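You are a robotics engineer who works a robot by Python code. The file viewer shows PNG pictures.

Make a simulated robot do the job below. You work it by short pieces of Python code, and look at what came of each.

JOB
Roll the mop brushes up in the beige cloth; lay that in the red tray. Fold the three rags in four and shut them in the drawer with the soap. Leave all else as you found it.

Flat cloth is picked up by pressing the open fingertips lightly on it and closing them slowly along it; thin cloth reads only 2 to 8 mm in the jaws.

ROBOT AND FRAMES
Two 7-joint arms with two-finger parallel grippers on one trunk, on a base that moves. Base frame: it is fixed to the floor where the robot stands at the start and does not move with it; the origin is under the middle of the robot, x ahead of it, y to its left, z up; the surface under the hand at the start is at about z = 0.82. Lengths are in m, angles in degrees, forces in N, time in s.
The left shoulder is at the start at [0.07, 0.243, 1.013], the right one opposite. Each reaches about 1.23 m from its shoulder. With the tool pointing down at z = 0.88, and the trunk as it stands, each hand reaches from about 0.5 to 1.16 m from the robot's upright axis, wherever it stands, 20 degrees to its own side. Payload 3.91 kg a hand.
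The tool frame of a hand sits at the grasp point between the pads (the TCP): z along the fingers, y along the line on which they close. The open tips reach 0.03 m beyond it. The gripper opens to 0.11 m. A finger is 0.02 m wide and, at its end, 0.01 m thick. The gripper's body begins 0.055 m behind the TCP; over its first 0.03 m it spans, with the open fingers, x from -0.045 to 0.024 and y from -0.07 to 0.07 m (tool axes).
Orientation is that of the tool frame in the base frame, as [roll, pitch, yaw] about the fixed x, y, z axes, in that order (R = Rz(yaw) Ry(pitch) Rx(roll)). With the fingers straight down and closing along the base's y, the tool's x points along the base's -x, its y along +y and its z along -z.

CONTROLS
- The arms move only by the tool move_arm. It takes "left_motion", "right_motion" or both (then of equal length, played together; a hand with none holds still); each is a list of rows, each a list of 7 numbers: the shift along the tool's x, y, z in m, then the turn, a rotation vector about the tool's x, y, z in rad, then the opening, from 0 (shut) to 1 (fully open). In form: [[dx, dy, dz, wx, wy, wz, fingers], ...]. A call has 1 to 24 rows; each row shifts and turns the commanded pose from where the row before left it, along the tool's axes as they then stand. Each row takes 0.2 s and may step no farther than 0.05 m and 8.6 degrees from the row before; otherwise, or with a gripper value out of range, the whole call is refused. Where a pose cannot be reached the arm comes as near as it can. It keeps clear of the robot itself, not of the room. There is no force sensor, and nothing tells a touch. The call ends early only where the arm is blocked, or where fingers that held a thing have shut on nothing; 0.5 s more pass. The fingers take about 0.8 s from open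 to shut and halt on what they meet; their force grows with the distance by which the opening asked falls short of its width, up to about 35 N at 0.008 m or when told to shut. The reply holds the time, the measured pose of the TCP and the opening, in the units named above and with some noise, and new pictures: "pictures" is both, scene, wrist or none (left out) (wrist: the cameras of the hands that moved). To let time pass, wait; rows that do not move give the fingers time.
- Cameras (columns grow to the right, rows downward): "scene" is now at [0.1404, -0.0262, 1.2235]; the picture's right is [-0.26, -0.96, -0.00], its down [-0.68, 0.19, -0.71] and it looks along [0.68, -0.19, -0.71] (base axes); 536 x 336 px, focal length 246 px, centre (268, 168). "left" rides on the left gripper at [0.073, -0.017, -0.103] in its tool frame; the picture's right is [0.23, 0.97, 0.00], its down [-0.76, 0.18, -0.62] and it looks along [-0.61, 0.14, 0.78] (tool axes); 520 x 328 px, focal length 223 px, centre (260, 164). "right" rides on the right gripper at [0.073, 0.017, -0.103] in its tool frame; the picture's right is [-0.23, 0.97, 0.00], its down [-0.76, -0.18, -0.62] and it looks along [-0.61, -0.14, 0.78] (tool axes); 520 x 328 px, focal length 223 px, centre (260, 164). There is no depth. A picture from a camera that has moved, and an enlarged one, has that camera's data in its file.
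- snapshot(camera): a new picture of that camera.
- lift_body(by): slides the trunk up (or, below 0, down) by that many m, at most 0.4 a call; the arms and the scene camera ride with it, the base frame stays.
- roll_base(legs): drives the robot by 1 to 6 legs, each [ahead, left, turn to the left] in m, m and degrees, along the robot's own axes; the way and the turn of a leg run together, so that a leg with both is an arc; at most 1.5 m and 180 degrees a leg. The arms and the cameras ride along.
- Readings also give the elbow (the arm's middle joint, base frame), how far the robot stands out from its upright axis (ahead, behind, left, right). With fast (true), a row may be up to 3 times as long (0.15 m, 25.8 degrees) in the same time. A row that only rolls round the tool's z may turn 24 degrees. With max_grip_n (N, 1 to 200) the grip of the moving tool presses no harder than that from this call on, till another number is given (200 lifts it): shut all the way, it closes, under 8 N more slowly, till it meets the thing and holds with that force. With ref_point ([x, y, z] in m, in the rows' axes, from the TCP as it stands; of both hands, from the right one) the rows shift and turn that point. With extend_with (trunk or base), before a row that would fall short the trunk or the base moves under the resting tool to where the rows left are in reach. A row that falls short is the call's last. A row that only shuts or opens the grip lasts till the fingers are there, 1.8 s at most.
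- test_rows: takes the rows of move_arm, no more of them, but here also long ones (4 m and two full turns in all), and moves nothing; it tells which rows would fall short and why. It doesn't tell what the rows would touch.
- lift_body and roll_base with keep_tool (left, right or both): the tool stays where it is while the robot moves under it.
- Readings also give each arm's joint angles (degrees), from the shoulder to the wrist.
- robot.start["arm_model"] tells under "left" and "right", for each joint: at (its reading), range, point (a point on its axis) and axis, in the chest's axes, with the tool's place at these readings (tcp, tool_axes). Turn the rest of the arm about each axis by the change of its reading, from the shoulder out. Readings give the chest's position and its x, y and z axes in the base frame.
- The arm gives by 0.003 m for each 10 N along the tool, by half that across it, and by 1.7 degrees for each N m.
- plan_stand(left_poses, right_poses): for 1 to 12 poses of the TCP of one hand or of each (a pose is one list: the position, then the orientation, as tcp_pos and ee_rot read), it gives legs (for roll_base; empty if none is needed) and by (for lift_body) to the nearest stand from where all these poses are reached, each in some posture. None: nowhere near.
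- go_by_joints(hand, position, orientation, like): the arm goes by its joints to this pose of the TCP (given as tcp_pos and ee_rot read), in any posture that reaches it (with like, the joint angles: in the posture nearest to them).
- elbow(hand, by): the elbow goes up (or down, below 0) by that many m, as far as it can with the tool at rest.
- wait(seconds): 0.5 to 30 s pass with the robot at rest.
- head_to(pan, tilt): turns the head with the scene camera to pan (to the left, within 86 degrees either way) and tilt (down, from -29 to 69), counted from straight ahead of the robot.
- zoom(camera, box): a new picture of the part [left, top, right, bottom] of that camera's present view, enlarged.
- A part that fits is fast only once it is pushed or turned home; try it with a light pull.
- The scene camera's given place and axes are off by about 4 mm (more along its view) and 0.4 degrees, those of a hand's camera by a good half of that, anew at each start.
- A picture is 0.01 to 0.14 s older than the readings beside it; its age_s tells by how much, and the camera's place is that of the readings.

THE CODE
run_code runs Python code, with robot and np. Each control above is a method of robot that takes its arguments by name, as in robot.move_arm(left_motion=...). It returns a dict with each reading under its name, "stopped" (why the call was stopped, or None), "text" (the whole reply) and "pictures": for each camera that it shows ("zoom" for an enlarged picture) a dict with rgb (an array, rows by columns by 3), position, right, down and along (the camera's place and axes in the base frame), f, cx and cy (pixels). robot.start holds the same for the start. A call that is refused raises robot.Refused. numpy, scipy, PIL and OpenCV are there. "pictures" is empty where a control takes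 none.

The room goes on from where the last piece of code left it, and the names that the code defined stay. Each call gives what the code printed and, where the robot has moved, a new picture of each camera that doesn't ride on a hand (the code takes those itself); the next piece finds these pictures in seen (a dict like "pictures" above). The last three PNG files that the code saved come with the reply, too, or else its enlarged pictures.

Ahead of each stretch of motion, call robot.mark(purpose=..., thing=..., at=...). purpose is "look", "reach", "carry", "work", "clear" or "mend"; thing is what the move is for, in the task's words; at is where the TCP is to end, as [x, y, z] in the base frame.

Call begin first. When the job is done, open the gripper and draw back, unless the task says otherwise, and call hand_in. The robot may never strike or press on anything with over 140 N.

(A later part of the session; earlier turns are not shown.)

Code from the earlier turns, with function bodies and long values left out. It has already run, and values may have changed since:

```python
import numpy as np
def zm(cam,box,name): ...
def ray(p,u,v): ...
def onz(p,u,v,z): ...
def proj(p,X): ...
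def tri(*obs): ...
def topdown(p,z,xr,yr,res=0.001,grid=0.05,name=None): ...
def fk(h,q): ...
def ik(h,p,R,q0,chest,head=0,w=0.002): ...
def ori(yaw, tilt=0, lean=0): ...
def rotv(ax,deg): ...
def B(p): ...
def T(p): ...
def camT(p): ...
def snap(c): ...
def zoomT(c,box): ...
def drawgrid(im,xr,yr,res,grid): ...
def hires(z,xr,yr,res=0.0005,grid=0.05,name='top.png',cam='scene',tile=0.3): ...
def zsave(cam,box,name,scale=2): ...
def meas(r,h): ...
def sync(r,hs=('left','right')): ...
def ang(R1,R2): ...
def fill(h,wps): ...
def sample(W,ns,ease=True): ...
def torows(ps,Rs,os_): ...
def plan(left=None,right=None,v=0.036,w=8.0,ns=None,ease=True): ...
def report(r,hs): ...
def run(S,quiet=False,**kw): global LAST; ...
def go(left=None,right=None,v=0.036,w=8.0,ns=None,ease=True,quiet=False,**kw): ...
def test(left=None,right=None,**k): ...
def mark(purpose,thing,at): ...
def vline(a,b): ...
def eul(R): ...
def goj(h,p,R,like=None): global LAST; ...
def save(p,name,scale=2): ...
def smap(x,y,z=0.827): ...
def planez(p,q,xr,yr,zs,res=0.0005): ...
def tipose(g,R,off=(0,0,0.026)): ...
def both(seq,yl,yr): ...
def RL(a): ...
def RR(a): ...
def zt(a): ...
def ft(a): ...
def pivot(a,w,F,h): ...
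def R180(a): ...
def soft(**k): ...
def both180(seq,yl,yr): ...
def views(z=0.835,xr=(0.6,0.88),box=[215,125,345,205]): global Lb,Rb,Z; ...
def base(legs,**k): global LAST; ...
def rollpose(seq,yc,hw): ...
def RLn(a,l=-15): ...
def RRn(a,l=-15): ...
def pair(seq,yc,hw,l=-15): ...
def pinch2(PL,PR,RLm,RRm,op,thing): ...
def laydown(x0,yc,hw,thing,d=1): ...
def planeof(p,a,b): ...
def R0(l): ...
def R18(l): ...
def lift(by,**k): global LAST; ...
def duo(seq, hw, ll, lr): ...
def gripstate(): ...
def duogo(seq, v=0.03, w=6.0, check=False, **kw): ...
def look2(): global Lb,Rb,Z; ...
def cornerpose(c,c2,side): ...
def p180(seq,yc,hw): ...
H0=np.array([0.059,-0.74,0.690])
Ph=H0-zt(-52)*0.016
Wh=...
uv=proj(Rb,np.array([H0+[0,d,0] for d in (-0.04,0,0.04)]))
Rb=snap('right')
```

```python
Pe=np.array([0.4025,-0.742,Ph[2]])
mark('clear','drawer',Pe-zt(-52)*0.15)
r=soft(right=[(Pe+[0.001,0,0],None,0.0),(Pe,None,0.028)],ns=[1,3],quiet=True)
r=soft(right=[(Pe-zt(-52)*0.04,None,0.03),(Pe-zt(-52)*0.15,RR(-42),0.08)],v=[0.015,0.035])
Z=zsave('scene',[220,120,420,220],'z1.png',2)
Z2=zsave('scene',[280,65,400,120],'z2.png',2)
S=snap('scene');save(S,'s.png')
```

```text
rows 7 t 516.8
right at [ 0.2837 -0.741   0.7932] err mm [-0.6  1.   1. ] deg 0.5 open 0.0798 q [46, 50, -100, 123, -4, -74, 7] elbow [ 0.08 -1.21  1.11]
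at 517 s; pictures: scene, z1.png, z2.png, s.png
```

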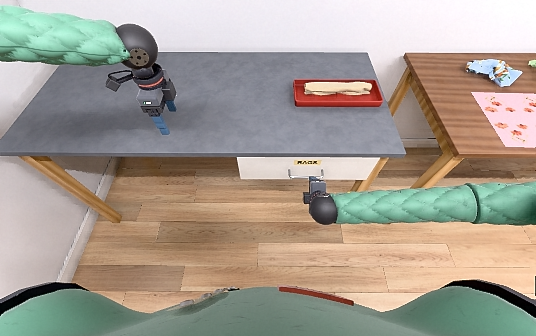

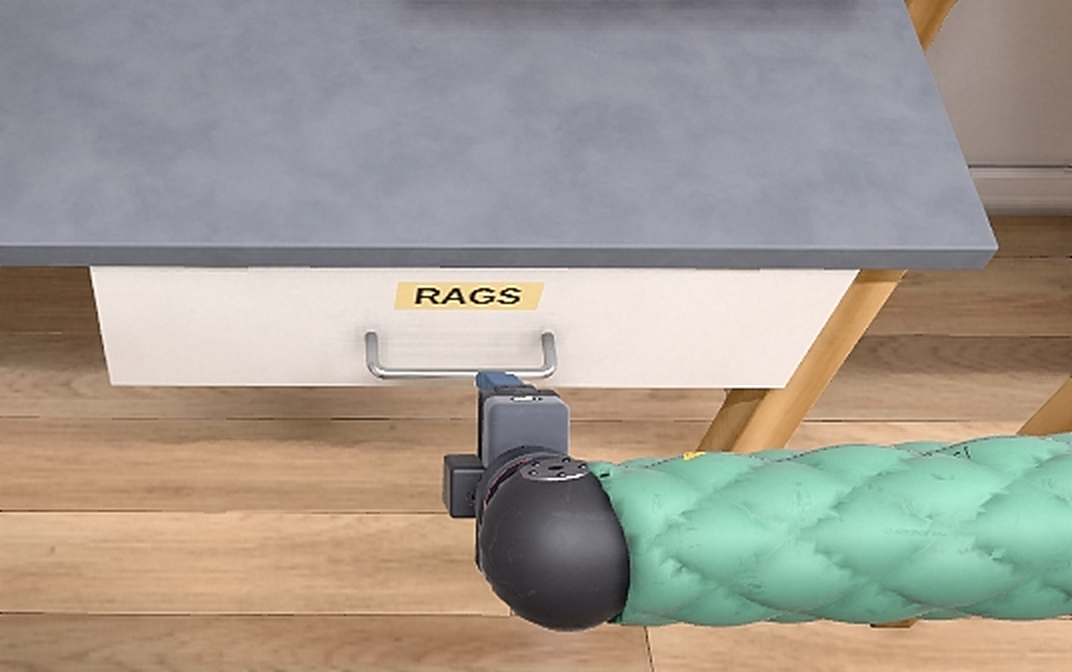

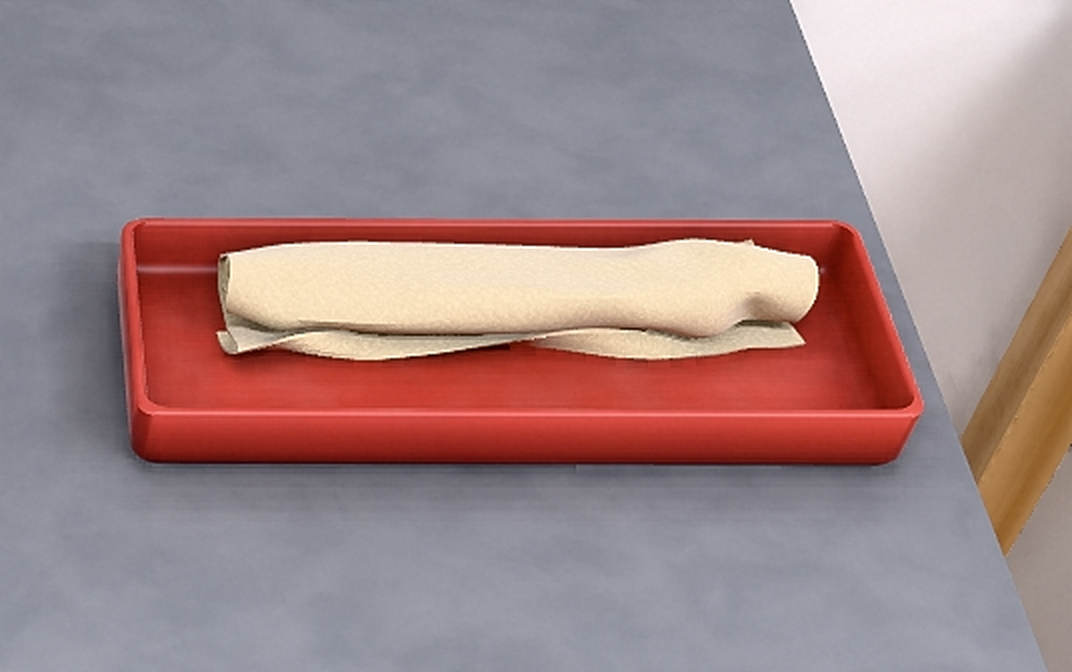

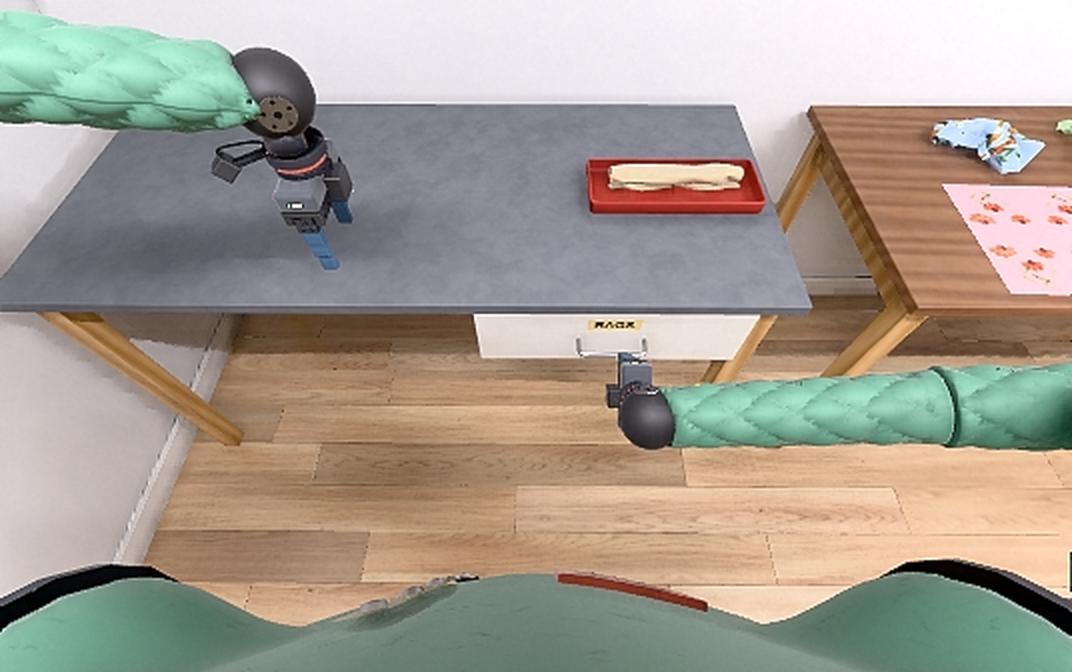

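Request:
hand_in()

```text
Handed in.
```

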